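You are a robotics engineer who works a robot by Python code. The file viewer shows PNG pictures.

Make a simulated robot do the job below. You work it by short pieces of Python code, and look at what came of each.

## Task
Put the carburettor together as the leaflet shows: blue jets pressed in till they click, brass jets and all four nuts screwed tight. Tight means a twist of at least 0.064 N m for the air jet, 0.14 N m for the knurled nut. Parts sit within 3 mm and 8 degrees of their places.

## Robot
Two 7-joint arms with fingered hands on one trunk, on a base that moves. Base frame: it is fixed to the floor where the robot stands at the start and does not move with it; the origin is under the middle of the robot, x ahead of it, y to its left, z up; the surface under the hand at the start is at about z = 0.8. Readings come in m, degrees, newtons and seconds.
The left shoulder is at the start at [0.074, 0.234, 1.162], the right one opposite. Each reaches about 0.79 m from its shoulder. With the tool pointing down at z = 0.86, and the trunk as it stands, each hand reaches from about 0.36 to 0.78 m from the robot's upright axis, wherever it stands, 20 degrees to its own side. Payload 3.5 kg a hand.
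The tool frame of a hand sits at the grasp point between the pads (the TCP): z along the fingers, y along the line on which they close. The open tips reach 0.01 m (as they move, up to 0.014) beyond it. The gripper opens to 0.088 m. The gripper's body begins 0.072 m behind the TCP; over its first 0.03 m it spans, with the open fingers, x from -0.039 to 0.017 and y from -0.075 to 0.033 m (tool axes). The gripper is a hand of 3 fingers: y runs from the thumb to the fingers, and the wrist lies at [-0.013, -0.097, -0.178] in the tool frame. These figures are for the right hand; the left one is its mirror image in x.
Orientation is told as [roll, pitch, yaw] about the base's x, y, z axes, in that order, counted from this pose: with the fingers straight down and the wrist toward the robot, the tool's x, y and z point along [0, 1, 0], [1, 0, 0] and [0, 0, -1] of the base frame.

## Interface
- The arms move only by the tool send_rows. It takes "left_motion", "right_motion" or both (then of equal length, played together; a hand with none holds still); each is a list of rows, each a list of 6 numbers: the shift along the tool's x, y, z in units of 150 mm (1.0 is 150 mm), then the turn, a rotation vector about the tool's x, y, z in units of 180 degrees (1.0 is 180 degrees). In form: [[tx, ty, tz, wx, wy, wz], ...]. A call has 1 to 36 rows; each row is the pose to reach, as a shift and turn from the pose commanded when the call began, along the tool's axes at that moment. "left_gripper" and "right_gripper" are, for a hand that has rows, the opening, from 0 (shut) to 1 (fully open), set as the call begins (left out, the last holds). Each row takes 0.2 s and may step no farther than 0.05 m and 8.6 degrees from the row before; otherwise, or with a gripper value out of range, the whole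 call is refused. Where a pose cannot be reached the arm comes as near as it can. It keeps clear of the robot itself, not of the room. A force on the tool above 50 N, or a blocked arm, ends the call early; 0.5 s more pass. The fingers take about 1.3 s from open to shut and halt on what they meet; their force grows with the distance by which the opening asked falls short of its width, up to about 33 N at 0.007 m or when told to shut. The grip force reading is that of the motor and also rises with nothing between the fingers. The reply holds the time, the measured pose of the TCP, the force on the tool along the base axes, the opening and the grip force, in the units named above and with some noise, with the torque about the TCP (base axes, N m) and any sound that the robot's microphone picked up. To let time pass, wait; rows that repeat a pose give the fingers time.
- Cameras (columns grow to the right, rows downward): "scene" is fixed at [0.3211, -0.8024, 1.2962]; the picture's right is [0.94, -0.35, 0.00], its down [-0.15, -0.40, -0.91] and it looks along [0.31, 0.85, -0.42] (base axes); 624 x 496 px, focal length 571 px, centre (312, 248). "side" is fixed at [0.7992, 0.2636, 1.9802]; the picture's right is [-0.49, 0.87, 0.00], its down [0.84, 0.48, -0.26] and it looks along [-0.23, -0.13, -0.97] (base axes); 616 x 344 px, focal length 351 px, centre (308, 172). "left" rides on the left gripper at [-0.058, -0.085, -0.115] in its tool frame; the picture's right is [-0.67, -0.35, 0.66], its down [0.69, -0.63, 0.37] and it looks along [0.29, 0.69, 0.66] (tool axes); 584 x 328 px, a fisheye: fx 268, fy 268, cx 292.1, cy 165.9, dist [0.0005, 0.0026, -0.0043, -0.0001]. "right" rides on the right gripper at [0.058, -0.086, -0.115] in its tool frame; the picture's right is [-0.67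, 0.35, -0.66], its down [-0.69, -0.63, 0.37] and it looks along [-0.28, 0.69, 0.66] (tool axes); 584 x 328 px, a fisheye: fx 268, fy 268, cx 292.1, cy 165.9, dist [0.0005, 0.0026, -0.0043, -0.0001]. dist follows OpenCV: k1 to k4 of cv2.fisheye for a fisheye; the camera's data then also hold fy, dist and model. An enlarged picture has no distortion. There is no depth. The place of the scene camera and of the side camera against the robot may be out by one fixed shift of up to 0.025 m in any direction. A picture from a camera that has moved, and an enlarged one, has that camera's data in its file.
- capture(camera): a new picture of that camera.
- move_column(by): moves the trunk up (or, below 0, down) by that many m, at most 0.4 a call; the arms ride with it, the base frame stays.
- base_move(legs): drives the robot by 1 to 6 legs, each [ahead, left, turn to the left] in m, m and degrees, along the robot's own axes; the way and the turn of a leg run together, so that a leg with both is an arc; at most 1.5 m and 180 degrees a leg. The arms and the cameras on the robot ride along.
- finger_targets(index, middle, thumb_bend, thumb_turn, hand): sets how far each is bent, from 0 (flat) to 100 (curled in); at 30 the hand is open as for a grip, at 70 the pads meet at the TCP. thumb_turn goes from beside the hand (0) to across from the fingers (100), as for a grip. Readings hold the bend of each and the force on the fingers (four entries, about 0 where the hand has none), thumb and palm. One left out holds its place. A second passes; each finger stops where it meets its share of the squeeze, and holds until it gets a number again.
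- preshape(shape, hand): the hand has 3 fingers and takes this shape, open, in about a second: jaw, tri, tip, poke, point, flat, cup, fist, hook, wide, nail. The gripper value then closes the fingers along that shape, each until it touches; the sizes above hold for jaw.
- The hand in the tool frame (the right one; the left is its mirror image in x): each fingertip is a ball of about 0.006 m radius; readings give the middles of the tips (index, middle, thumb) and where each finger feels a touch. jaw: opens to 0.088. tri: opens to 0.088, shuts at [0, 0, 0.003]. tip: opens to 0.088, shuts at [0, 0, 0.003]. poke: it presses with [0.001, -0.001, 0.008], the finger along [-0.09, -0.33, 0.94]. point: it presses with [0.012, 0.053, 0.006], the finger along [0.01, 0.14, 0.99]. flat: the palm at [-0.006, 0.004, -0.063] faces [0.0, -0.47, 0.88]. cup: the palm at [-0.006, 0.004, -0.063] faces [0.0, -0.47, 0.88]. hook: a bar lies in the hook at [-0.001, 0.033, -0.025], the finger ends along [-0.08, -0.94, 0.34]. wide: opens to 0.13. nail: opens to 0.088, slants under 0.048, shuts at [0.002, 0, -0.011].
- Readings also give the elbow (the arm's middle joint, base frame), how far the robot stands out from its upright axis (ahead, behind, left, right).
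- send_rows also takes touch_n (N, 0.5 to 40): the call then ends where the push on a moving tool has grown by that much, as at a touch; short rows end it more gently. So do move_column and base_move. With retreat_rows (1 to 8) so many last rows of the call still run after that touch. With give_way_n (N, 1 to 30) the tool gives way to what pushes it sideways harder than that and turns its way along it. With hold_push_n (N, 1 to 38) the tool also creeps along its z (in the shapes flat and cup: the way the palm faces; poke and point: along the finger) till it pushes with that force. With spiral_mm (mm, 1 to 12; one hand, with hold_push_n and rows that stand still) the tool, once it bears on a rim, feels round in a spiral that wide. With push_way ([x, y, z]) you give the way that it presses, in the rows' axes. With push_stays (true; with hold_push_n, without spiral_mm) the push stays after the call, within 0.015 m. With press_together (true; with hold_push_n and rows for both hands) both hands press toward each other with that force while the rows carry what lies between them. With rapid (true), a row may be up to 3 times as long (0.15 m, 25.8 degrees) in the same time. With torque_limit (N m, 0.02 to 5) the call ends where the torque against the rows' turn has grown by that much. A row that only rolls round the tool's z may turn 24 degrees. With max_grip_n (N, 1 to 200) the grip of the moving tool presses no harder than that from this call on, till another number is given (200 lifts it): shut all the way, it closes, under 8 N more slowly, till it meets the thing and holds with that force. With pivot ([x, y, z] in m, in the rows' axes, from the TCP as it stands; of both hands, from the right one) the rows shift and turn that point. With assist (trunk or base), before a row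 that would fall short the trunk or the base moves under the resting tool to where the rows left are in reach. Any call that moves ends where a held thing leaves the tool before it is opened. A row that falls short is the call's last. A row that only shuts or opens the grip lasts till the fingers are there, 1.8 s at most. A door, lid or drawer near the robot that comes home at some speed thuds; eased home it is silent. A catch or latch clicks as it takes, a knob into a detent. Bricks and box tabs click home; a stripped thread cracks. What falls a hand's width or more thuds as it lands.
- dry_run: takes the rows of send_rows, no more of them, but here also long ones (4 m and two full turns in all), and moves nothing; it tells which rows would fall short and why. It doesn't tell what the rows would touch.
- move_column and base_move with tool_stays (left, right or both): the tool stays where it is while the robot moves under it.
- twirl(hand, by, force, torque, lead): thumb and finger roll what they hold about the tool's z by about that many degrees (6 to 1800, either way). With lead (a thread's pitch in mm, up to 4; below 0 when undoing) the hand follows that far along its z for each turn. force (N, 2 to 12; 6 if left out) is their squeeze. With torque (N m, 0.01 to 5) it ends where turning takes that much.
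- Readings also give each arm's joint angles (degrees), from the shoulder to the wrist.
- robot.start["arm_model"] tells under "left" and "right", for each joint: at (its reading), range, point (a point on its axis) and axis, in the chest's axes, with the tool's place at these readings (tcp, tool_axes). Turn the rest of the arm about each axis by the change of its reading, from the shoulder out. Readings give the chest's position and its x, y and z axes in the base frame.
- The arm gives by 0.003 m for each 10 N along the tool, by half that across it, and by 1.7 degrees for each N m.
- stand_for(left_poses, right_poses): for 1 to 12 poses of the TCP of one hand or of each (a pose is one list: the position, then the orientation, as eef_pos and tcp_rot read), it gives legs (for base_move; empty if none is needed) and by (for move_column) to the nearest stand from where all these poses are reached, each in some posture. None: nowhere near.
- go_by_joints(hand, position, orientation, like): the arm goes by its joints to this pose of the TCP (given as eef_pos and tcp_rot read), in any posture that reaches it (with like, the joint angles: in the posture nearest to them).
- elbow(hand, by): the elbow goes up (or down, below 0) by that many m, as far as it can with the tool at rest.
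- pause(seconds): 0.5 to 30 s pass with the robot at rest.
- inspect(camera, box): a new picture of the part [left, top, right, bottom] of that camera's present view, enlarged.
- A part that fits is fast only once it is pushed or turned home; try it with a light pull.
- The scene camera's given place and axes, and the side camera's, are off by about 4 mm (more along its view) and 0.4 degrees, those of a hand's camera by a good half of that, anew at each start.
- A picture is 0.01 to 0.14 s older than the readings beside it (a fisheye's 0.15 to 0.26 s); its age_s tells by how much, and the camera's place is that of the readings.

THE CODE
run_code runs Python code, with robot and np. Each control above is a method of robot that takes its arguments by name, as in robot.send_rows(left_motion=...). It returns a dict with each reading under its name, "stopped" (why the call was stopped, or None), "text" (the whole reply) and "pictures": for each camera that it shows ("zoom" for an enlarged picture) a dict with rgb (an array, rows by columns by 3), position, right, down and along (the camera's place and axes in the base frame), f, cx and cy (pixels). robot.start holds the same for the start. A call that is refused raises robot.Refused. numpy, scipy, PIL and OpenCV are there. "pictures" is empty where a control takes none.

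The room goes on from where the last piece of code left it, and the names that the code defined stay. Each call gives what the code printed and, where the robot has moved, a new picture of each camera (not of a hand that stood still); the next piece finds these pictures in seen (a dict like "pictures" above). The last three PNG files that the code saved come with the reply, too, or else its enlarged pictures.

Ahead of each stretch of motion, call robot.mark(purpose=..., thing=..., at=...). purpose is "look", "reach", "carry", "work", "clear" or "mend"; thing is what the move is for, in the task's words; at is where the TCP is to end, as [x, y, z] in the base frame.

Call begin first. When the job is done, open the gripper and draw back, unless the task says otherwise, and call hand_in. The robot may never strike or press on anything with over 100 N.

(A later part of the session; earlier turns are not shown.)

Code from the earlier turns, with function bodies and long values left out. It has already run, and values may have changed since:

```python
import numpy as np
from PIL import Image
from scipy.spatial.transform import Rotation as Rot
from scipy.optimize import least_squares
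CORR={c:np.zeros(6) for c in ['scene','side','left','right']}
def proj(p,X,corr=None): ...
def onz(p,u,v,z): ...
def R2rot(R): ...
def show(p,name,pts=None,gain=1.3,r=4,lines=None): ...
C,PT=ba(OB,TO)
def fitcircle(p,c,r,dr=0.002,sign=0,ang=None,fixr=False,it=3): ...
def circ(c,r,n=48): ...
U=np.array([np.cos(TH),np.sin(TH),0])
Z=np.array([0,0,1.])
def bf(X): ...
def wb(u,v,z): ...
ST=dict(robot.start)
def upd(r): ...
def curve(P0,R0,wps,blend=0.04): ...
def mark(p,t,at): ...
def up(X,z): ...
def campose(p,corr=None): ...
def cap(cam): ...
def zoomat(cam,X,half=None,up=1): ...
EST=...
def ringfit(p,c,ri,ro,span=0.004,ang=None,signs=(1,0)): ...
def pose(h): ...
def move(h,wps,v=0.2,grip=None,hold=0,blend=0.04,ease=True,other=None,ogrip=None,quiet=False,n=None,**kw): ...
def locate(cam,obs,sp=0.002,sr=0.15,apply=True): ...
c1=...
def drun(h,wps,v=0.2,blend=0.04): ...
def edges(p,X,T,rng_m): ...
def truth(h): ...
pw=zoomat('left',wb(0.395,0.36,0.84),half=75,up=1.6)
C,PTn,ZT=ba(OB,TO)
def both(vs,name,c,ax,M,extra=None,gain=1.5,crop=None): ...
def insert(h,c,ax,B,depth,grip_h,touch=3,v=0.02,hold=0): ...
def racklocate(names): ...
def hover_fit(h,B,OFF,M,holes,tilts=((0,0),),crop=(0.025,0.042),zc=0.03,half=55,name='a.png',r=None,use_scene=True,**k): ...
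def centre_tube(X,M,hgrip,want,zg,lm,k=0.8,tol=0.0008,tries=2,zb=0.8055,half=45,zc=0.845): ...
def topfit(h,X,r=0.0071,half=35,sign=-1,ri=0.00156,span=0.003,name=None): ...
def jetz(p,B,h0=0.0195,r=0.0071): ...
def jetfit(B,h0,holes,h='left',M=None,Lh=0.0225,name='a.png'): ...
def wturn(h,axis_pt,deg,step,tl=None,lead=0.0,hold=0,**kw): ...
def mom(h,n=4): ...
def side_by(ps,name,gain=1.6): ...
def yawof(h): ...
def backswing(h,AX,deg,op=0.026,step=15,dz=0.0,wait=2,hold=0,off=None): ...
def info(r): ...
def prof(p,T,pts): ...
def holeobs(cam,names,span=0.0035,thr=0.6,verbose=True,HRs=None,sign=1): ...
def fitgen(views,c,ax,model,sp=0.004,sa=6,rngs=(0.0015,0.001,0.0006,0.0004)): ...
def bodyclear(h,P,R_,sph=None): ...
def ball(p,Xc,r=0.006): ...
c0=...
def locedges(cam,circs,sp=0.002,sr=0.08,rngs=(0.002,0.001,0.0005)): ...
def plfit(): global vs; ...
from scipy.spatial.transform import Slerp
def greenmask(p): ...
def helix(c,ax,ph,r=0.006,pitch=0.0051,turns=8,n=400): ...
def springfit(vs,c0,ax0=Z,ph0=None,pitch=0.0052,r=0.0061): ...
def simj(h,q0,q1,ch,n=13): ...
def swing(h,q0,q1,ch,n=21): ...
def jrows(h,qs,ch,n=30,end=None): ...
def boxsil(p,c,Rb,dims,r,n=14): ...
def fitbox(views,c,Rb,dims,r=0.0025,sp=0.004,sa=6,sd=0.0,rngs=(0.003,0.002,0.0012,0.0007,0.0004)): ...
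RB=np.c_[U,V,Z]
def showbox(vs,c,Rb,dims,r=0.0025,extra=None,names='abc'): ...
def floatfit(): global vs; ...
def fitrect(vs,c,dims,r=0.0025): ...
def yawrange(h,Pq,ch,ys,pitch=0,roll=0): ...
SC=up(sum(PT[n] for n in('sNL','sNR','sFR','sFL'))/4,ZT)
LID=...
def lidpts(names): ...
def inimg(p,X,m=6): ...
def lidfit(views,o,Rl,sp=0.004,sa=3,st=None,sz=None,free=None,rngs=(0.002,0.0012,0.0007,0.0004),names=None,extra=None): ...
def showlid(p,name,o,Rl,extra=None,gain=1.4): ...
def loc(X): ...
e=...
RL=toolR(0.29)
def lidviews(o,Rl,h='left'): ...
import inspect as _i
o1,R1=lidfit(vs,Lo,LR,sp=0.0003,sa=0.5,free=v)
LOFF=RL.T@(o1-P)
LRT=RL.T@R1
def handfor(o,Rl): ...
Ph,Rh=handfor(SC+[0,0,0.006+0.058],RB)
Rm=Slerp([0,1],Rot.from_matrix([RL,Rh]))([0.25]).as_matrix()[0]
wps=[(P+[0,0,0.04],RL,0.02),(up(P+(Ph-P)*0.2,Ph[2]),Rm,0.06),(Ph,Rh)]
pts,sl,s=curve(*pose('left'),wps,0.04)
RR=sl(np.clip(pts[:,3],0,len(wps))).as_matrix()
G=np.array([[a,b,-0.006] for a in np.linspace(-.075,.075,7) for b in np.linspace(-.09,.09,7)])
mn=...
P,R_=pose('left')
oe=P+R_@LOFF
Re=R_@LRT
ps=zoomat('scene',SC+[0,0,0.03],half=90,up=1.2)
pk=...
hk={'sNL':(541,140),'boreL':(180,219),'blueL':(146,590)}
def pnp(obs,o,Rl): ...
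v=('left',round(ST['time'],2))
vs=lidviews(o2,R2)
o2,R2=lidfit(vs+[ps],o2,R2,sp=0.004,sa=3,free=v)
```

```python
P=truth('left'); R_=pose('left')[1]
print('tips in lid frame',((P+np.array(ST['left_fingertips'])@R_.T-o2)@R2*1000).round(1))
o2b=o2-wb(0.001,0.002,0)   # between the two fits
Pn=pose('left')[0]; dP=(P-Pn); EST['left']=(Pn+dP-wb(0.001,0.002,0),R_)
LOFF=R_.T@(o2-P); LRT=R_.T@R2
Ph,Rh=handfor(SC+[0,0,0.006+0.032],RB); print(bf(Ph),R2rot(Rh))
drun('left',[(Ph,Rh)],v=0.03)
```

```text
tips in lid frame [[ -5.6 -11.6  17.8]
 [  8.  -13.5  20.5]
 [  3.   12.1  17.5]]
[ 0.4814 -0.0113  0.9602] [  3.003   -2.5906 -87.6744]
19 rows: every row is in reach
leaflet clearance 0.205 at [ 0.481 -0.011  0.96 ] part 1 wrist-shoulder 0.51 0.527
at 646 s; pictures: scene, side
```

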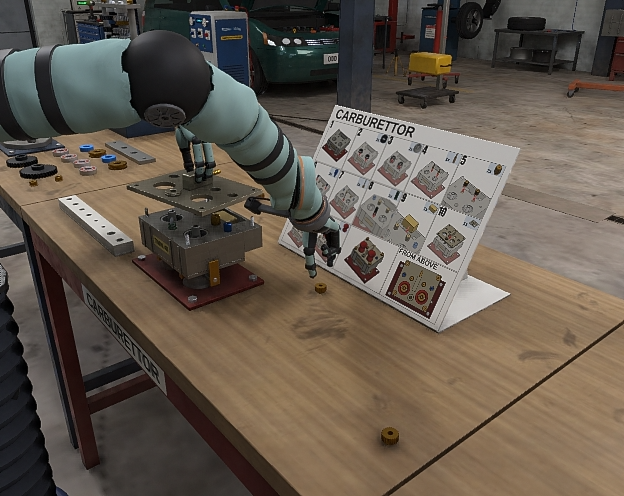

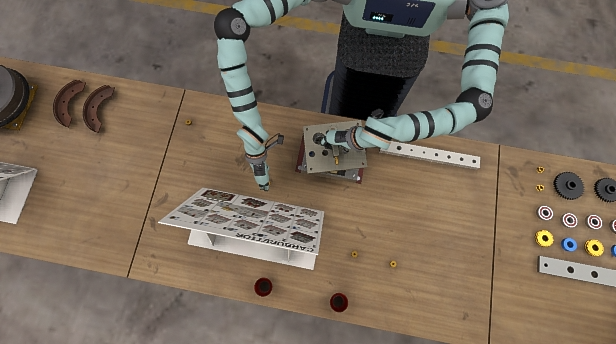

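```python
mark('carry','lid',Ph)
r=move('left',[(Ph,Rh)],n=11,hold=2)
print(ST['left_fingertips'])
P,R_=pose('left'); oe=P+R_@LOFF; Re=R_@LRT
v=('left',round(ST['time'],2))
vs=lidviews(oe,Re); ps=zoomat('scene',SC+[0,0,0.03],half=80,up=1.4); pd=zoomat('side',SC+[0,0,0.03],half=45,up=1.2)
o2,R2=lidfit(vs+[ps],oe,Re,sp=0.004,sa=3,free=v,rngs=(0.003,0.002,0.0012,0.0007,0.0004))
print(bf(o2-SC)*1000,np.degrees(Rot.from_matrix(RB.T@R2).as_rotvec()))
studs=[circ(up(PT[n],0.918),0.003) for n in('sNL','sNR','sFR','sFL')]
showlid(ps,'b.png',o2,R2,extra=studs); showlid(vs[0],'a.png',o2,R2,extra=studs); showlid(vs[1],'c.png',o2,R2)
```

```text
> left_mean force: [-0.02, -0.02, -6.08]
  > left_touch: [[-0.0048, 0.0093, 0.0027], [0.0087, 0.0066, 0.0031], [-0.0003, -0.01, 0.0032]]
  > stops so far: 1
L t=648.6 est [ 0.4814 -0.0113  0.9602] rd-est [-0.   0.5  2.1] [-0.3  0.1 -0. ] F [-0.6, -0.3, -5.3] M [0.0, -0.01, 0.0] open 0.0101 gf 24.0 ff [14.3, 7.4, 0.1, 0.0, 21.5, 0.0] q [ 85  17 -54  65 122 -85 -26] elz 1.1
[[-0.0052, 0.0121, 0.0031], [0.0092, 0.0117, 0.0027], [-0.0005, -0.0135, 0.002]]
  lid fit inliers 151 / 517 ('view dpos', array([ 0.08, -1.18, -0.43]), array([-0.06,  0.03,  0.04]))
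[ 0.2679  0.1641 37.7356] [ 0.8126 -0.7739 -0.255 ]
at 649 s; pictures: scene, left, side, b.png, a.png, c.png
```

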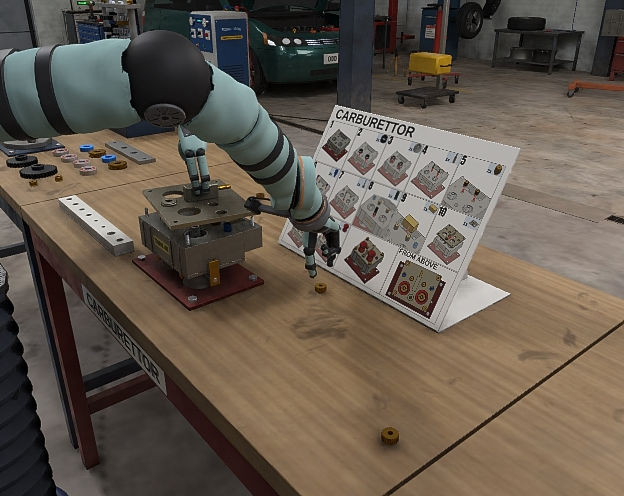

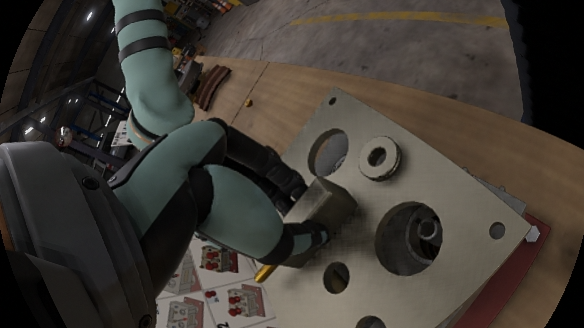

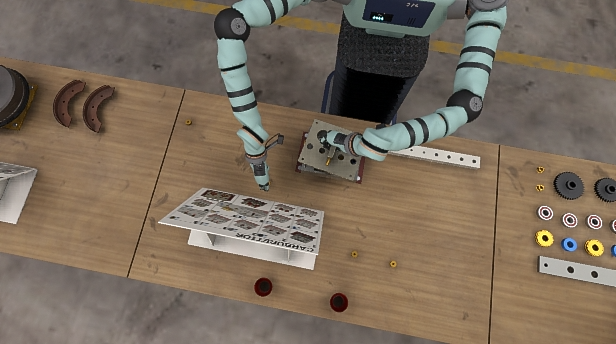

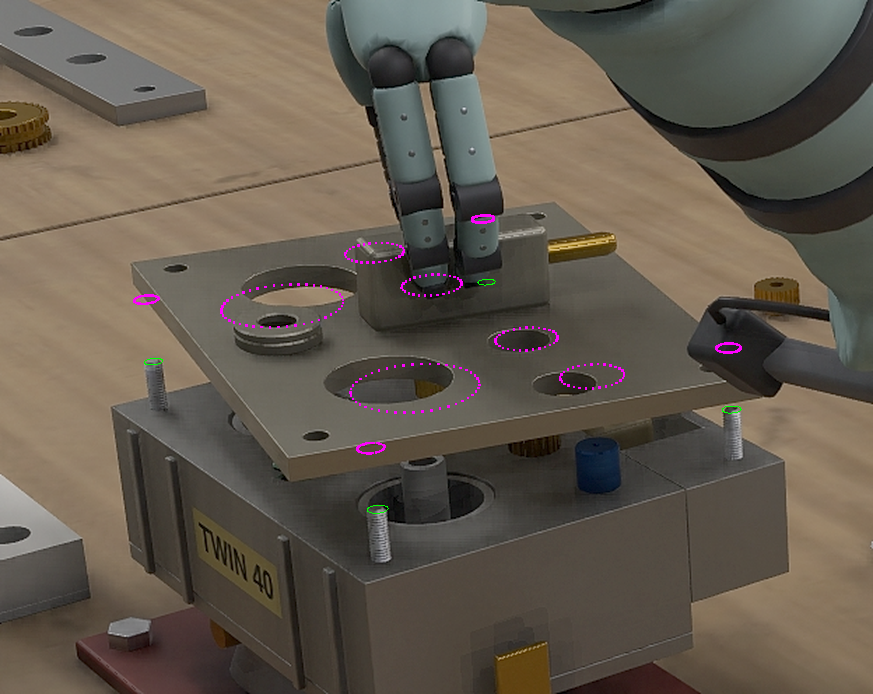

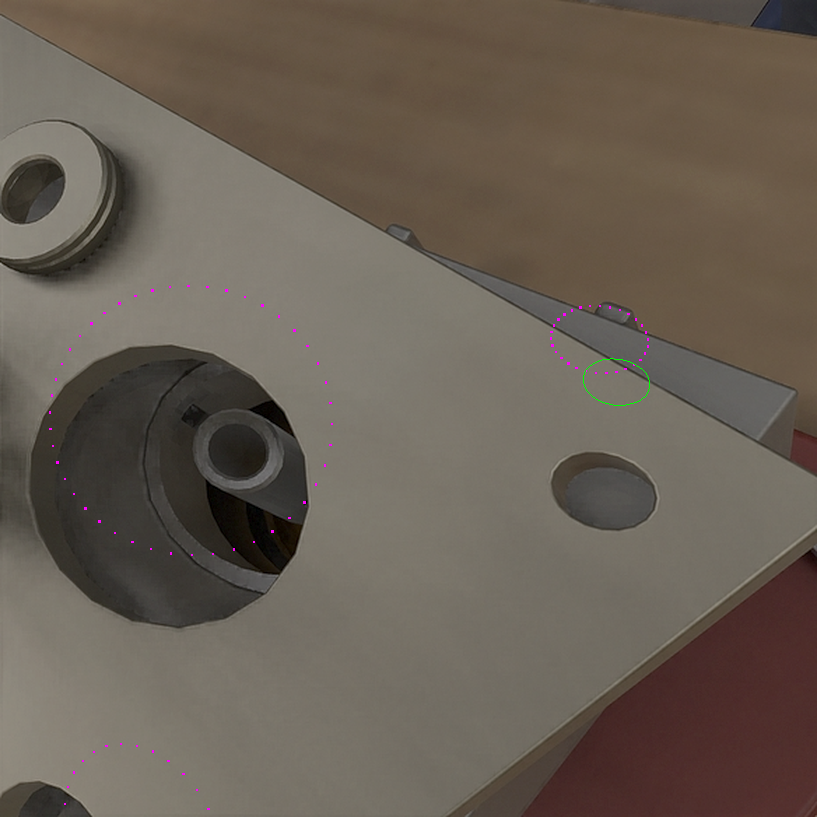

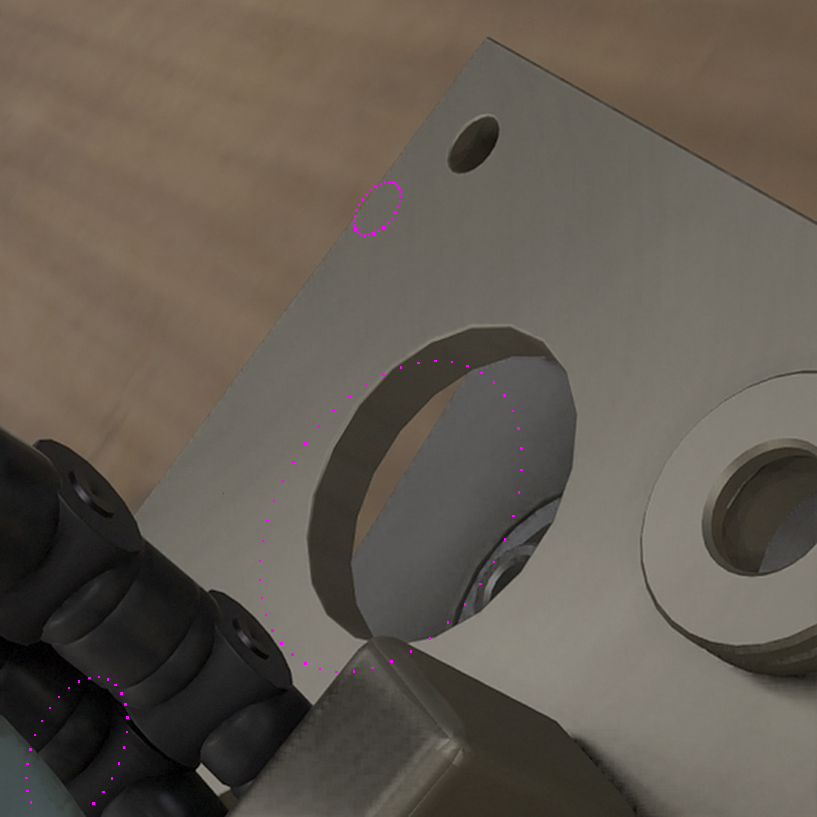

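```python
def lidscore(vs,o,Rl):
    Xl,Tl=lidpts(LID); sc=0
    for p in vs:
        k=inimg(p,o+Xl@Rl.T)
        if k.sum()>5:
            X=o+Xl[k]@Rl.T; E,n,w,s=edges(p,X,Tl[k]@Rl.T,0.0004); sc+=(w*(np.abs(((E-proj(p,X))*n).sum(1)/s)<0.0002)).sum()
    return sc
pk={'sNL':(176,268),'sNR':(316,436),'sFL':(537,215),'boreR':(388,382),'blueR':(564,383),'airR':(520,341)}
o2,R2=pnp([(ps,pk,1),(vs[0],{'sNL':(605,490),'boreL':(169,486)},0.3),(vs[1],{'sNR':(474,144)},0.3)],oe,Re)
print(bf(o2-SC)*1000,np.degrees(Rot.from_matrix(RB.T@R2).as_rotvec()))
print(ST['time'],[p.get('age_s') for p in vs+[ps]])
for i in range(3):
    r=upd(robot.pause(seconds=0.5)); print(ST['time'],ST['left_fingertips'],ST['left_finger forces'])
    p=zoomat('scene',SC+[0,0,0.03],half=80,up=1.4); showlid(p,'abc'[i]+'.png',o2,R2,extra=studs)
```

```text
res 4.6
[ 1.4492 -0.1551 39.9158] [  1.7114   0.416  -10.2135]
648.6 [0.209, 0.209, 0.014]
649.1 [[-0.0052, 0.0121, 0.0031], [0.0092, 0.0117, 0.0027], [-0.0005, -0.0135, 0.002]] [14.4, 7.4, 0.0, 0.1, 21.4, 0.0]
649.6 [[-0.0052, 0.0121, 0.0031], [0.0092, 0.0117, 0.0027], [-0.0005, -0.0135, 0.002]] [14.3, 7.3, 0.0, 0.1, 21.4, 0.0]
650.1 [[-0.0052, 0.0121, 0.0031], [0.0092, 0.0117, 0.0027], [-0.0005, -0.0135, 0.002]] [14.3, 7.4, 0.0, 0.0, 21.5, 0.0]
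at 650 s; pictures: scene, side, a.png, b.png, c.png
```

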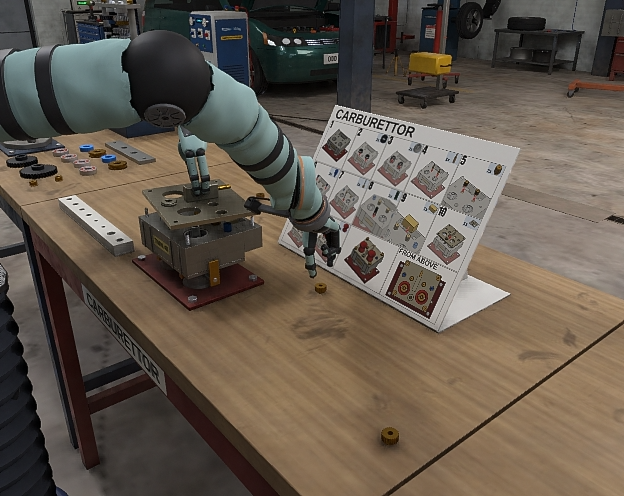

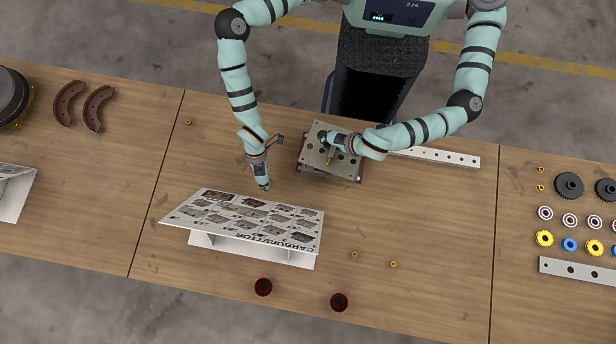

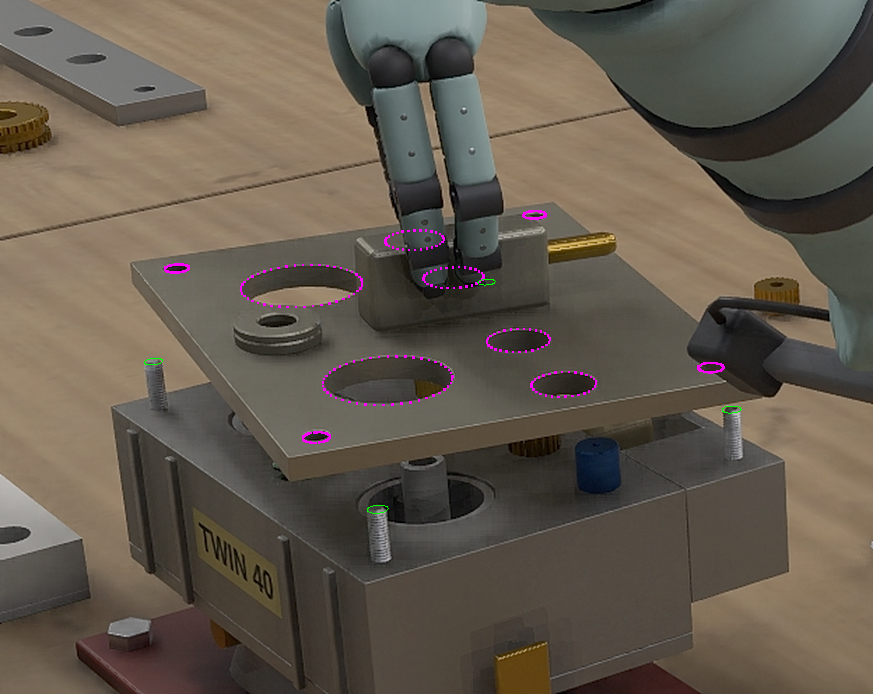

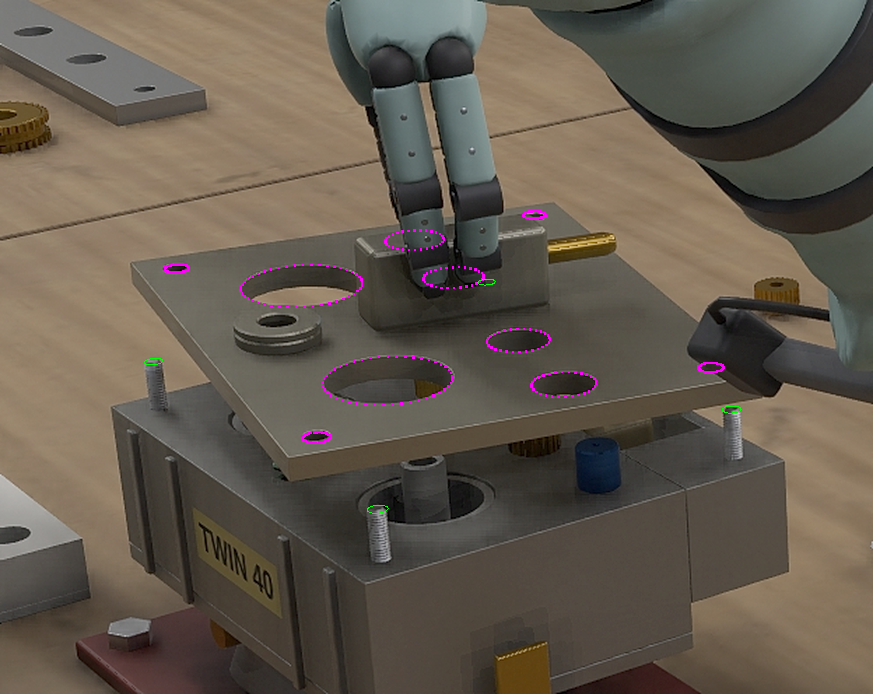

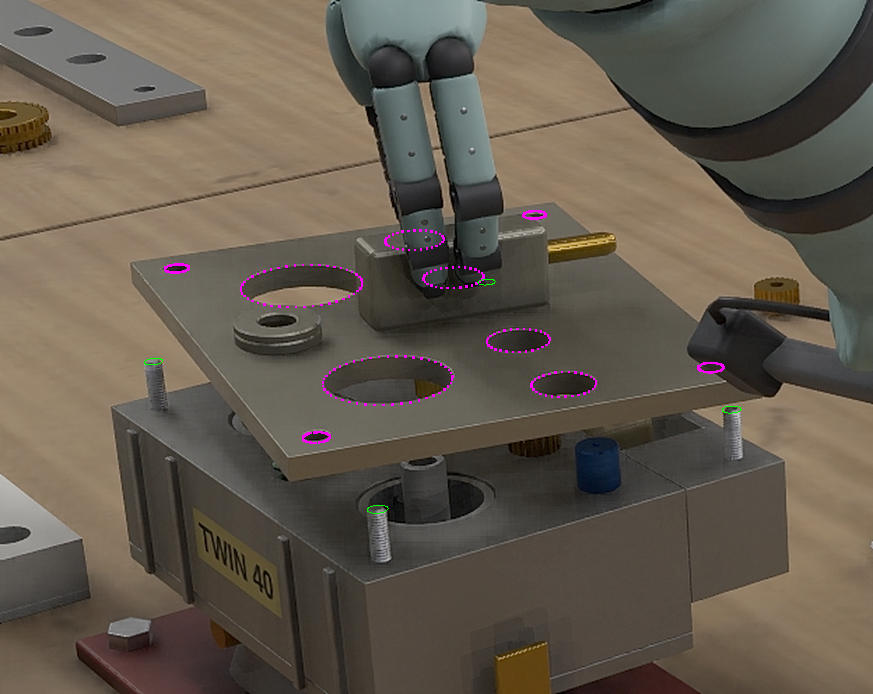

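```python
def lidnow(o,Rl,rngs=(0.002,0.0012,0.0007,0.0004),pics=True):
    v=('left',round(ST['time'],2))
    vs=lidviews(o,Rl); ps=zoomat('scene',SC+[0,0,0.025],half=80,up=1.4)
    best_=None
    # coarse search in yaw
    sc=[(lidscore([ps],o,Rot.from_rotvec(Z*np.radians(a)).as_matrix()@Rl),a) for a in np.arange(-12,12.1,1.0)]
    cands=[0]+[a for s,a in sorted(sc)[::-1][:2] if abs(a)>1]
    for a in cands:
        CORR.pop(v,None)
        o_,R__=lidfit(vs+[ps],o,Rot.from_rotvec(Z*np.radians(a)).as_matrix()@Rl,sp=0.004,sa=3,free=v,rngs=rngs); s=lidscore(vs+[ps],o_,R__)
        if best_ is None or s>best_[0]: best_=(s,o_,R__,np.array(CORR[v]))
    s,o,Rl,CORR[v]=best_
    print('score',round(s),'lid off',(bf(o-SC)*1000).round(2),'rot',np.degrees(Rot.from_matrix(RB.T@Rl).as_rotvec()).round(2))
    for n in('sNL','sNR','sFR','sFL'):
        X=o+Rl@np.r_[np.array(LID[n][:2])/1000,-0.006]; print('  ',n,(bf(X-up(PT[n],ZT))*1000).round(1),end='')
    print()
    if pics: showlid(ps,'b.png',o,Rl,extra=studs); showlid(vs[0],'a.png',o,Rl,extra=studs)
    return o,Rl,vs,ps
o2,R2,vs,ps=lidnow(o2,R2)
P=truth('left'); R_=pose('left')[1]; EST['left']=(P,R_)
LOFF=R_.T@(o2-P); LRT=R_.T@R2
Ph,Rh=handfor(SC+[0,0,0.006+0.029],RB); print(bf(Ph),R2rot(Rh))
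mark('carry','lid',Ph)
r=move('left',[(Ph,Rh)],n=12,hold=2)
print(ST['left_fingertips'])
P,R_=pose('left'); o2,R2,vs,ps=lidnow(P+R_@LOFF,R_@LRT)
```

```text
lid fit inliers 355 / 532 ('view dpos', array([1.21, 2.31, 1.19]), array([-0.11, -0.03,  0.  ]))
score 432 lid off [ 2.33  2.05 39.09] rot [ 1.66  0.75 -9.94]
   sNL [16.5 11.7 36.2]   sNR [-10.1  14.3  31.9]   sFR [-12.2  -7.5  30. ]   sFL [14.8 -9.6 34.3]
[ 0.4802 -0.0103  0.9574] [  4.0724  -4.0619 -77.7978]
  > left_mean force: [0.28, -0.08, -5.88]
  > left_touch: [[-0.0056, 0.0088, 0.0029], [0.009, 0.007, 0.0026], [0.0001, -0.0102, 0.0029]]
  > stops so far: 1
L t=653.0 est [ 0.4802 -0.0103  0.9574] rd-est [-1.8 -2.9 -0.3] [-0.4  0.1 -0.2] F [0.8, -0.2, -5.9] M [-0.04, 0.0, 0.02] open 0.0101 gf 23.8 ff [14.3, 7.1, 0.0, 0.1, 21.5, 0.1] q [ 83  20 -57  74 113 -74 -16] elz 1.09
[[-0.0052, 0.0121, 0.0031], [0.0092, 0.0117, 0.0027], [-0.0005, -0.0135, 0.002]]
  lid fit inliers 336 / 528 ('view dpos', array([ 0.16,  0.78, -1.13]), array([-0.08,  0.01,  0.06]))
score 398 lid off [ 0.04  0.79 33.87] rot [ 0.26  0.33 -0.77]
   sNL [ 0.9  1.5 28.6]   sNR [-0.9  1.8 27.9]   sFR [-1.1 -0.1 27.2]   sFL [ 1.1  0.1 27.9]
at 653 s; pictures: scene, left, side, b.png, a.png
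```

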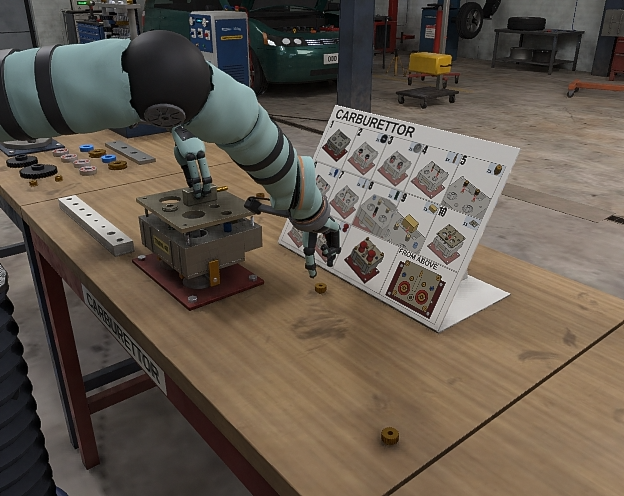

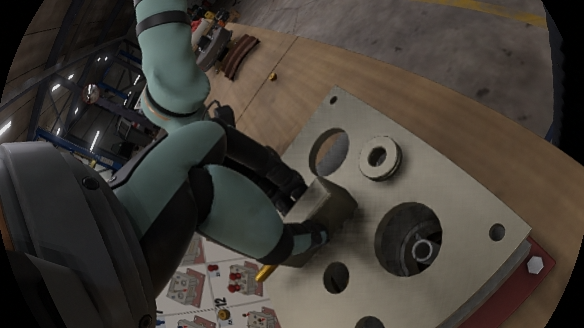

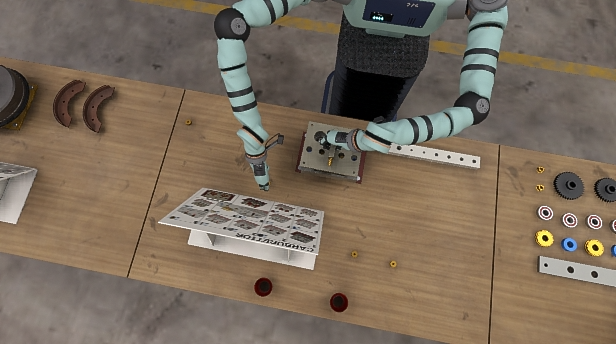

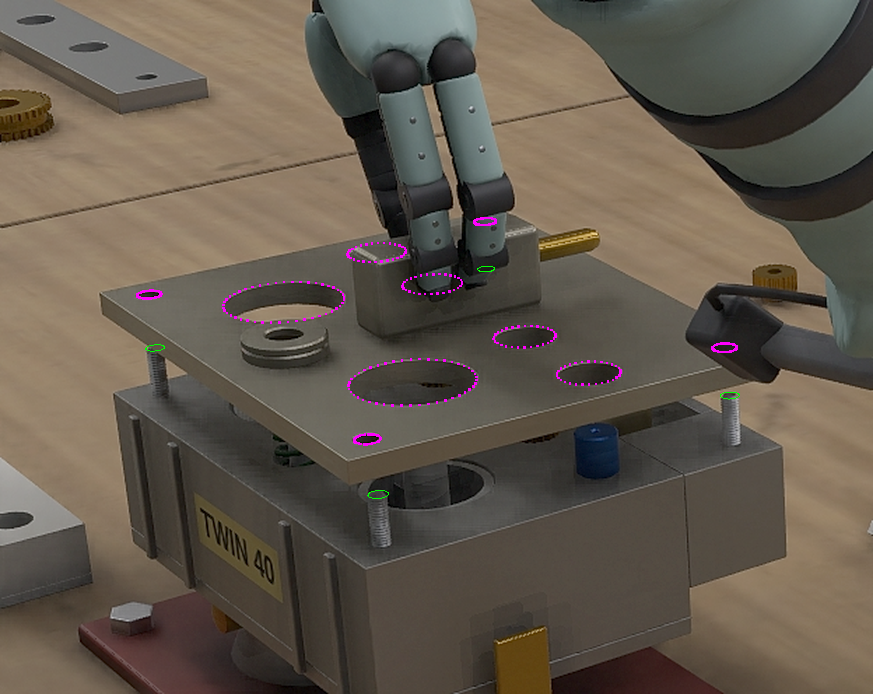

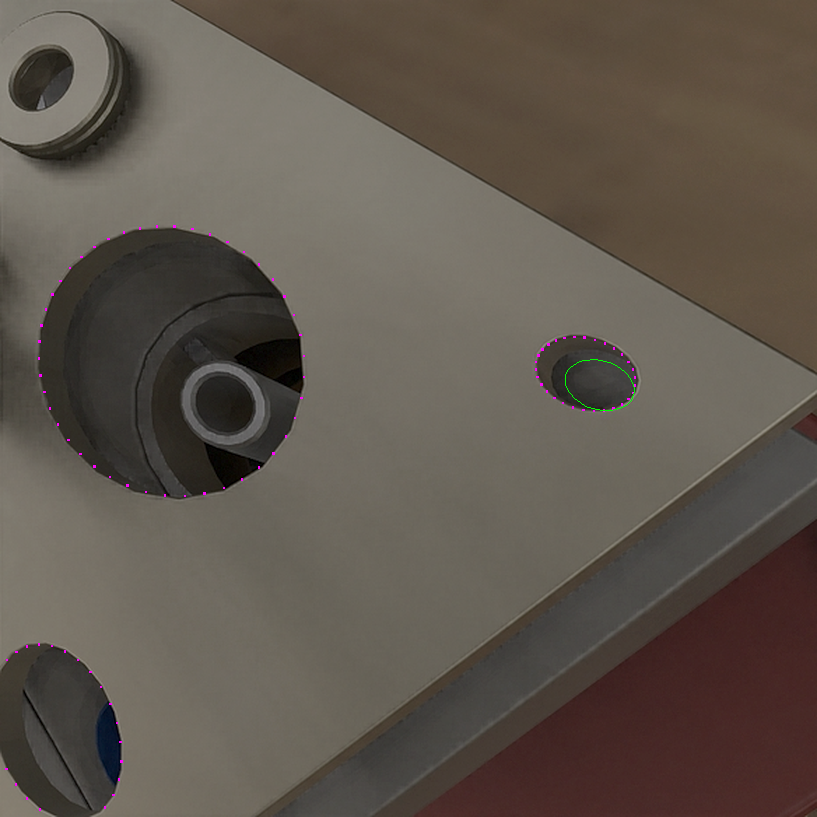

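```python
def lidcheck(o,Rl):
    X=up(PT['boreL'],0.9146); pz=zoomat('left',X,half=22,up=1.2)
    c_,r_,e=fitcircle(pz,X,0.0068,dr=0.0015,sign=0)
    print('tube',(bf(c_-X)*1000).round(2),r_,e)
    show(pz,'a.png',np.array([X]),lines=[circ(X,0.0068),circ(c_,r_)],gain=1.6)
    X=up(PT['sNL'],0.918); pz=zoomat('left',X,half=18,up=1.2)
    Xb=o+Rl@np.r_[np.array(LID['sNL'][:2])/1000,-0.006]
    show(pz,'b.png',np.array([X]),lines=[circ(X,0.002),circ(Xb,0.00388),circ(Xb+[0,0,0.006],0.00388)],gain=1.8)
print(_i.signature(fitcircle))
lidcheck(o2,R2)
```

```text
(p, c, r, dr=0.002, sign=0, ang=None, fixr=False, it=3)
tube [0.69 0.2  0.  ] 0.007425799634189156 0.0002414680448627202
at 653 s; pictures: a.png, b.png
```

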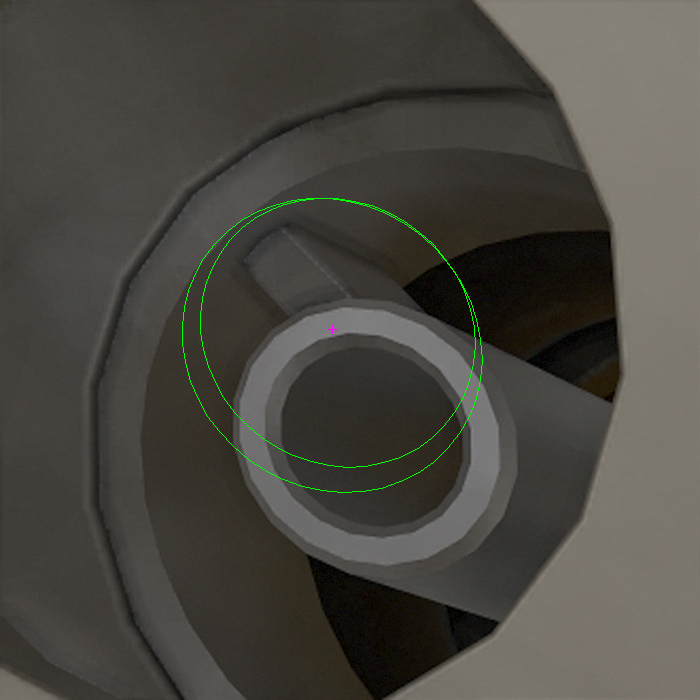

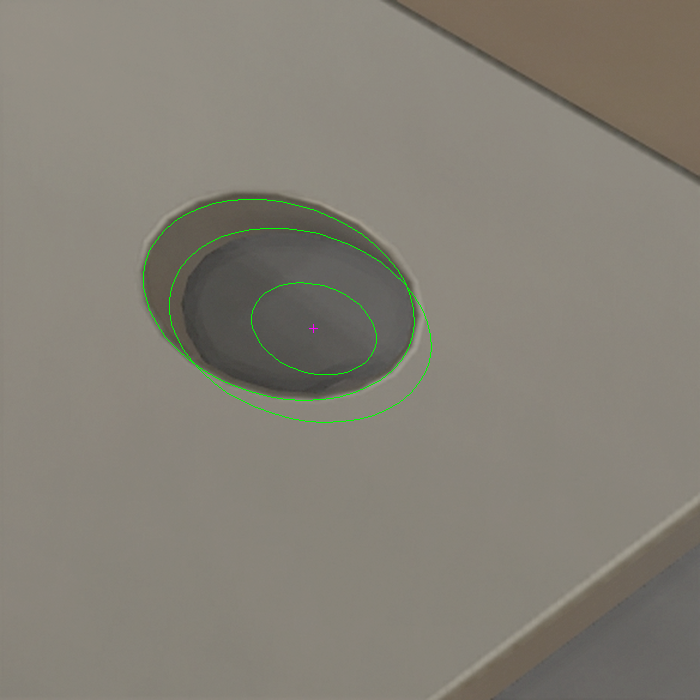

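```python
X=up(PT['boreL'],0.9146); pz=zoomat('left',X,half=22,up=1.2)
c0=onz(pz,(374,434),0.9146); print('tube off',(bf(c0-X)*1000).round(2))
c1,r1,e=fitcircle(pz,c0,0.0057,dr=0.0004,sign=0); print((bf(c1-X)*1000).round(2),r1,e)
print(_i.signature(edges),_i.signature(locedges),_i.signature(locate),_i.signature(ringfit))
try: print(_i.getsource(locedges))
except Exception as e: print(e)
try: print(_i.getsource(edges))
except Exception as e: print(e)
p=cap('left') if False else None
pw=zoomat('left',wb(0.43,0.07,0.90),half=110,up=1.0)
body=[wb(0.405,-0.099,ZT),wb(0.405,0.080,ZT),wb(0.5535,0.080,ZT)]
def seg(a,b,n=20): return a+(b-a)*np.linspace(0,1,n)[:,None]
show(pw,'a.png',np.array([X]),lines=[seg(PT['cNR'],PT['cNL']),seg(PT['cNL'],PT['cFL']),circ(PT['boreL'],0.02145),circ(PT['bL'],0.00626),circ(X,0.0057)],gain=1.6)
print([ (n,bf(PT[n])) for n in('cNL','cNR','cFL','cFR')])
```

```text
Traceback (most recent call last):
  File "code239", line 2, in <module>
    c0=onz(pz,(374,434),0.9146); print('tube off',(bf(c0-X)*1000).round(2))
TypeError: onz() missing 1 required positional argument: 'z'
at 653 s; pictures: 2078_zoom.png
```

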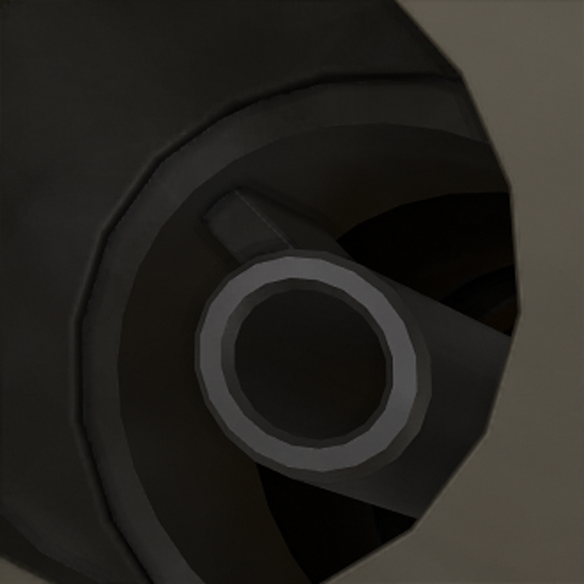

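```python
c0=onz(pz,374,434,0.9146); print('tube off',(bf(c0-X)*1000).round(2))
c1,r1,e=fitcircle(pz,c0,0.0057,dr=0.0004,sign=0); print((bf(c1-X)*1000).round(2),r1,e)
pw=zoomat('left',wb(0.43,0.07,0.90),half=110,up=1.6)
def seg(a,b,n=20): return a+(b-a)*np.linspace(0,1,n)[:,None]
show(pw,'a.png',np.array([X]),lines=[seg(PT['cNR'],PT['cNL']),seg(PT['cNL'],PT['cFL']),circ(PT['boreL'],0.02145),circ(PT['bL'],0.00626),circ(X,0.0057)],gain=1.6)
print([ (n,bf(PT[n])) for n in('cNL','cNR','cFL','cFR')])
```

```text
tube off [2.34 4.84 0.  ]
[2.16 5.1  0.  ] 0.0056140275761307045 0.00012750982634151132
[('cNL', array([0.4053, 0.0799, 0.9015])), ('cNR', array([ 0.4049, -0.099 ,  0.9015])), ('cFL', array([0.5538, 0.0797, 0.9015])), ('cFR', array([ 0.5534, -0.0994,  0.9015]))]
at 653 s; pictures: a.png
```

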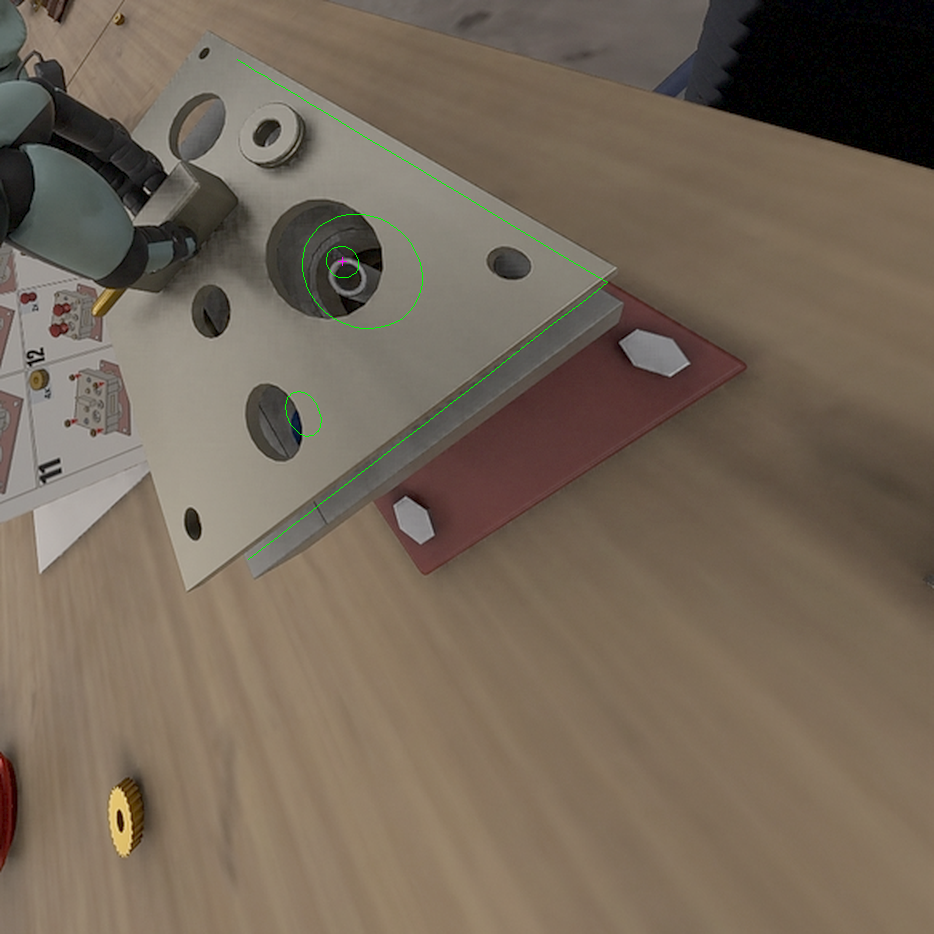

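```python
def lidfit2(views,o,Rl,fixed,free,rngs=(0.001,0.0007,0.0004),wf=2.0):
    o0=o.copy(); R0=Rl.copy(); Xl,Tl=lidpts(LID); xv=np.array(CORR.get(free,np.zeros(6)))
    for rg in rngs:
        data=[]
        for p in views:
            k=inimg(p,o+Xl@Rl.T)
            if k.sum()>5: data.append((p,Xl[k],*edges(p,o+Xl[k]@Rl.T,Tl[k]@Rl.T,rg)))
        fd=[]
        for p,X,T in fixed:
            k=inimg(p,X)
            if k.sum()>2: fd.append((p,X[k],*edges(p,X[k],T[k],rg)))
        C=dict(CORR); sg=max(0.00012,rg/6)
        def g(x):
            Rm=Rot.from_rotvec(x[3:6]).as_matrix()@Rl; C[free]=x[6:]
            a=np.concatenate([((proj(p,o+x[:3]+X@Rm.T,C)-E)*n).sum(1)/sc/sg*w for p,X,E,n,w,sc in data])
            b=np.concatenate([((proj(p,X,C)-E)*n).sum(1)/sc/sg*w for p,X,E,n,w,sc in fd])
            f=lambda a:np.sign(a)*np.sqrt(np.log1p(a*a))*0.6
            return np.r_[f(a),wf*f(b),(o+x[:3]-o0)/0.006,Rot.from_matrix(Rm@R0.T).as_rotvec()/np.radians(3),x[6:9]/np.radians(0.1),x[9:]/0.006]
        s=least_squares(g,np.r_[np.zeros(6),xv],x_scale=[1e-3]*3+[0.01]*3+[0.002]*3+[1e-3]*3,max_nfev=40); o=o+s.x[:3]; Rl=Rot.from_rotvec(s.x[3:6]).as_matrix()@Rl
        xv=s.x[6:]; CORR[free]=xv
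    a=s.fun[:-12]; print('  inliers',int(((np.abs(a)<0.45)&(a!=0)).sum()),'/',len(a),'view dpos',(bf(xv[3:])*1000).round(2),np.degrees(xv[:3]).round(2))
    return o,Rl
def ringXT(c,r,n=36):
    A=np.linspace(0,2*np.pi,n,endpoint=False); return c+r*np.c_[np.cos(A),np.sin(A),0*A],np.c_[-np.sin(A),np.cos(A),0*A]
def lidrep(o,Rl):
    print('lid off',(bf(o-SC)*1000).round(2),'rot',np.degrees(Rot.from_matrix(RB.T@Rl).as_rotvec()).round(2))
    for n in('sNL','sNR','sFR','sFL'):
        X=o+Rl@np.r_[np.array(LID[n][:2])/1000,-0.006]; print('  ',n,(bf(X-up(PT[n],ZT))*1000).round(1),end='')
    print()
def lidjoint(o,Rl,shift=None):
    v=('left',round(ST['time'],2)); Xt=up(PT['boreL'],0.9146)
    if shift is not None: CORR[v]=np.array(CORR.get(v,np.zeros(6)))+np.r_[0,0,0,shift]; o=o+shift
    vs=lidviews(o,Rl); ps=zoomat('scene',SC+[0,0,0.025],half=80,up=1.4); pz=zoomat('left',Xt,half=26,up=1.2); pw=zoomat('left',wb(0.45,0.08,0.90),half=100,up=1.8)
    e=seg(PT['cNL'],PT['cFL'],30)[1:-1]
    fixed=[(pz,*ringXT(Xt,0.0056)),(pw,e,np.tile(U,(len(e),1)))]
    o,Rl=lidfit2(vs+[ps],o,Rl,fixed,v); lidrep(o,Rl)
    studs=[circ(up(PT[n],0.918),0.003) for n in('sNL','sNR','sFR','sFL')]
    showlid(pw,'a.png',o,Rl,extra=studs+[seg(PT['cNL'],PT['cFL']),circ(Xt,0.0056),circ(PT['boreL'],0.02145),circ(PT['bL'],0.00626)],gain=1.6); showlid(ps,'b.png',o,Rl,extra=studs)
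    return o,Rl
los=campose(ps)[1]-o2; los/=np.linalg.norm(los); print(bf(los))
o3,R3=lidjoint(o2,R2,shift=los*0.0045)
```

```text
[-0.4288 -0.8352  0.3443]
  inliers 352 / 590 view dpos [-2.   -3.59  0.27] [-0.25  0.01 -0.02]
lid off [-2.15 -3.51 35.55] rot [ 0.2   0.49 -0.72]
   sNL [-1.3 -2.8 30.3]   sNR [-3.  -2.6 29.8]   sFR [-3.3 -4.4 28.7]   sFL [-1.2 -4.2 29.3]
at 653 s; pictures: a.png, b.png
```

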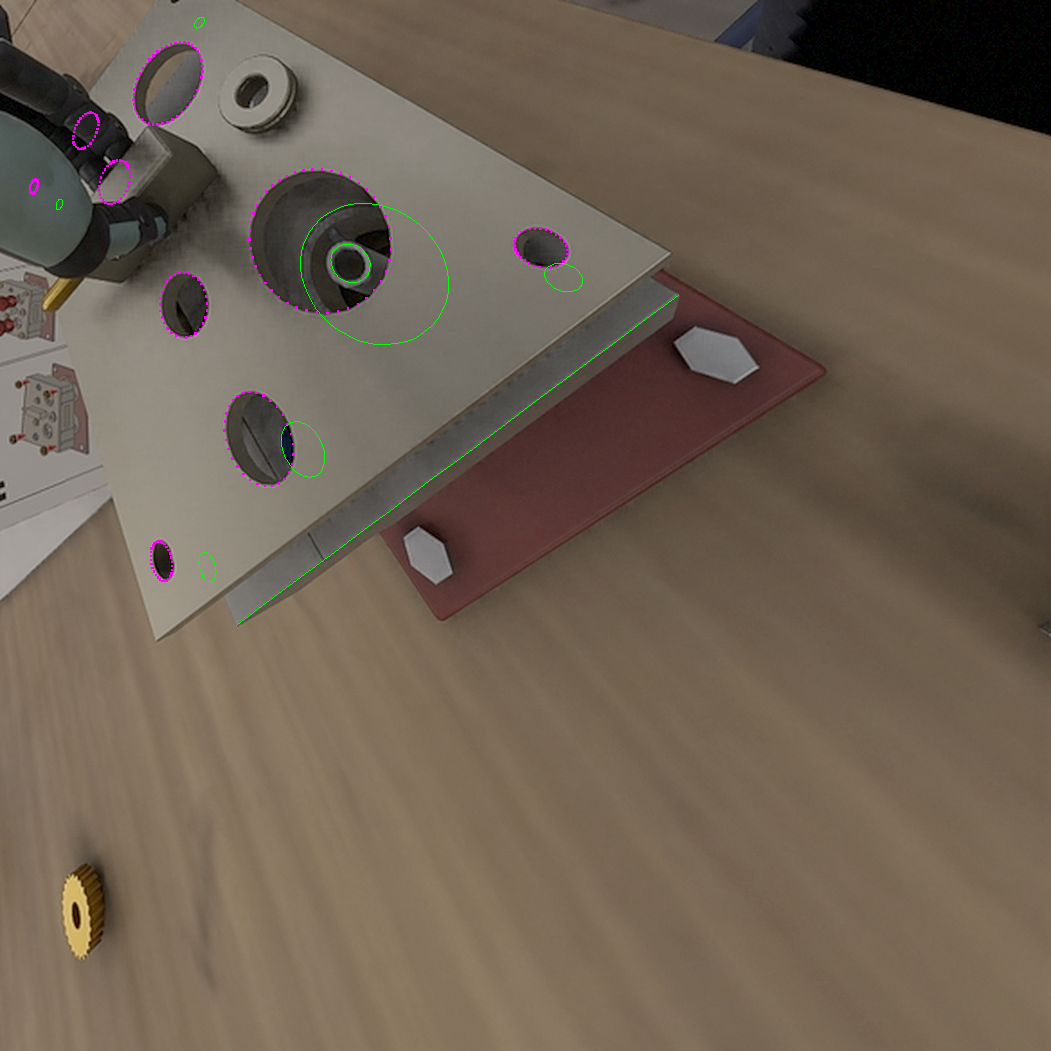

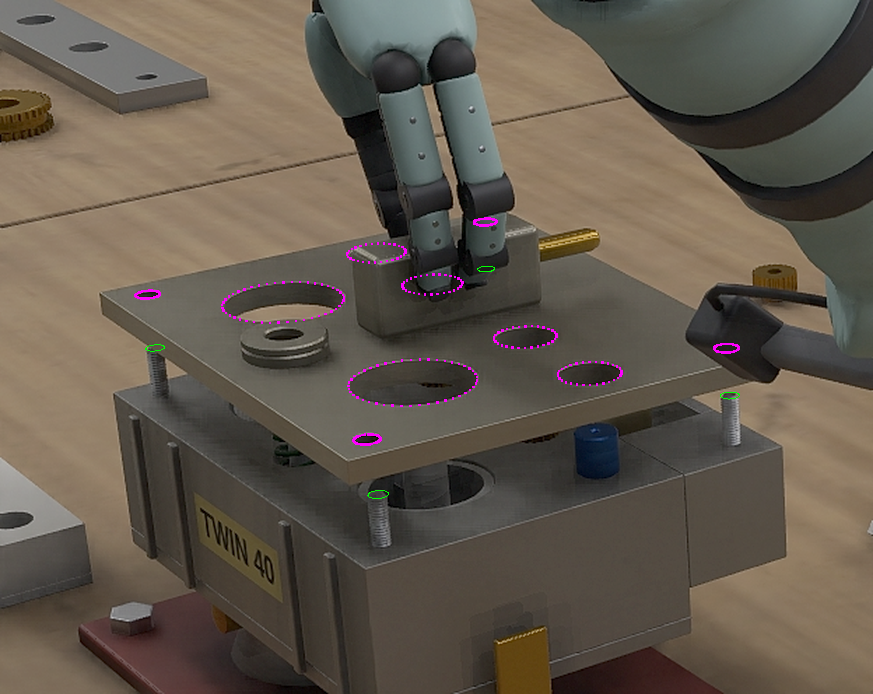

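```python
def lidgo(o,Rl,hgt,k=1.0,n=6,hold=2,**kw):
    P=truth('left'); R_=pose('left')[1]; EST['left']=(P,R_)
    global LOFF,LRT
    LOFF=R_.T@(o-P); LRT=R_.T@Rl
    Rt=Rot.from_rotvec(Rot.from_matrix(RB@Rl.T).as_rotvec()*k).as_matrix()@Rl
    ot=up(o+(SC-o)*k,ZT+0.006+hgt)
    Ph,Rh=handfor(ot,Rt); mark('carry','lid',Ph)
    r=move('left',[(Ph,Rh)],n=n,hold=hold,**kw); print(ST['left_fingertips'])
    P,R_=pose('left'); return P+R_@LOFF,R_@LRT
oe,Re=lidgo(o3,R3,0.0205,n=7)
o2,R2,vs,ps=lidnow(oe,Re,pics=False)
Xt=up(PT['boreL'],0.9146); pz=zoomat('left',Xt,half=26,up=1.2)
c1,s=ringfit(pz,Xt,0.0056,0.0044,span=0.005,signs=(0,0)); print('tube',(bf(c1-Xt)*1000).round(2),s)
show(pz,'c.png',np.array([Xt]),lines=[circ(c1,0.0056)],gain=1.6)
sh=-(c1-Xt); k=(sh@los)/(los[:2]@los[:2]); 
o3,R3=lidjoint(o2,R2,shift=los*k*0.8)
```

```text
> left_mean force: [-0.1, -0.25, -5.52]
  > left_touch: [[-0.0045, 0.0092, 0.0029], [0.0088, 0.0073, 0.0032], [-0.0004, -0.0094, 0.0028]]
  > stops so far: 1
L t=654.9 est [ 0.4802 -0.0103  0.9486] rd-est [ 1.  -0.1 -0.2] [-0.3 -0.2  0.1] F [-0.7, 0.6, -5.3] M [0.01, 0.01, 0.02] open 0.0101 gf 23.7 ff [14.1, 7.1, 0.0, 0.0, 21.5, 0.0] q [ 82  21 -57  76 111 -73 -16] elz 1.08
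[[-0.0052, 0.0121, 0.0031], [0.0092, 0.0117, 0.0027], [-0.0005, -0.0135, 0.002]]
  lid fit inliers 328 / 530 ('view dpos', array([1.47, 0.74, 0.21]), array([-0.16, -0.01,  0.04]))
score 411 lid off [ 1.48  0.68 26.37] rot [-0.02  0.11 -0.14]
   sNL [ 1.5  0.7 20.5]   sNR [ 1.4  0.9 20.5]   sFR [ 1.2  0.4 20.3]   sFL [ 1.7  0.7 20.2]
tube [1.06 1.54 0.  ] 1.53
  inliers 338 / 591 view dpos [ 0.76 -0.55  0.85] [-0.07 -0.02 -0.24]
lid off [ 0.8  -0.71 26.93] rot [-0.03  0.2  -0.01]
   sNL [ 0.7 -0.8 21.1]   sNR [ 0.9 -0.6 21.2]   sFR [ 0.7 -0.8 20.8]   sFL [ 0.9 -0.6 20.7]
at 655 s; pictures: scene, left, side, c.png, a.png, b.png
```

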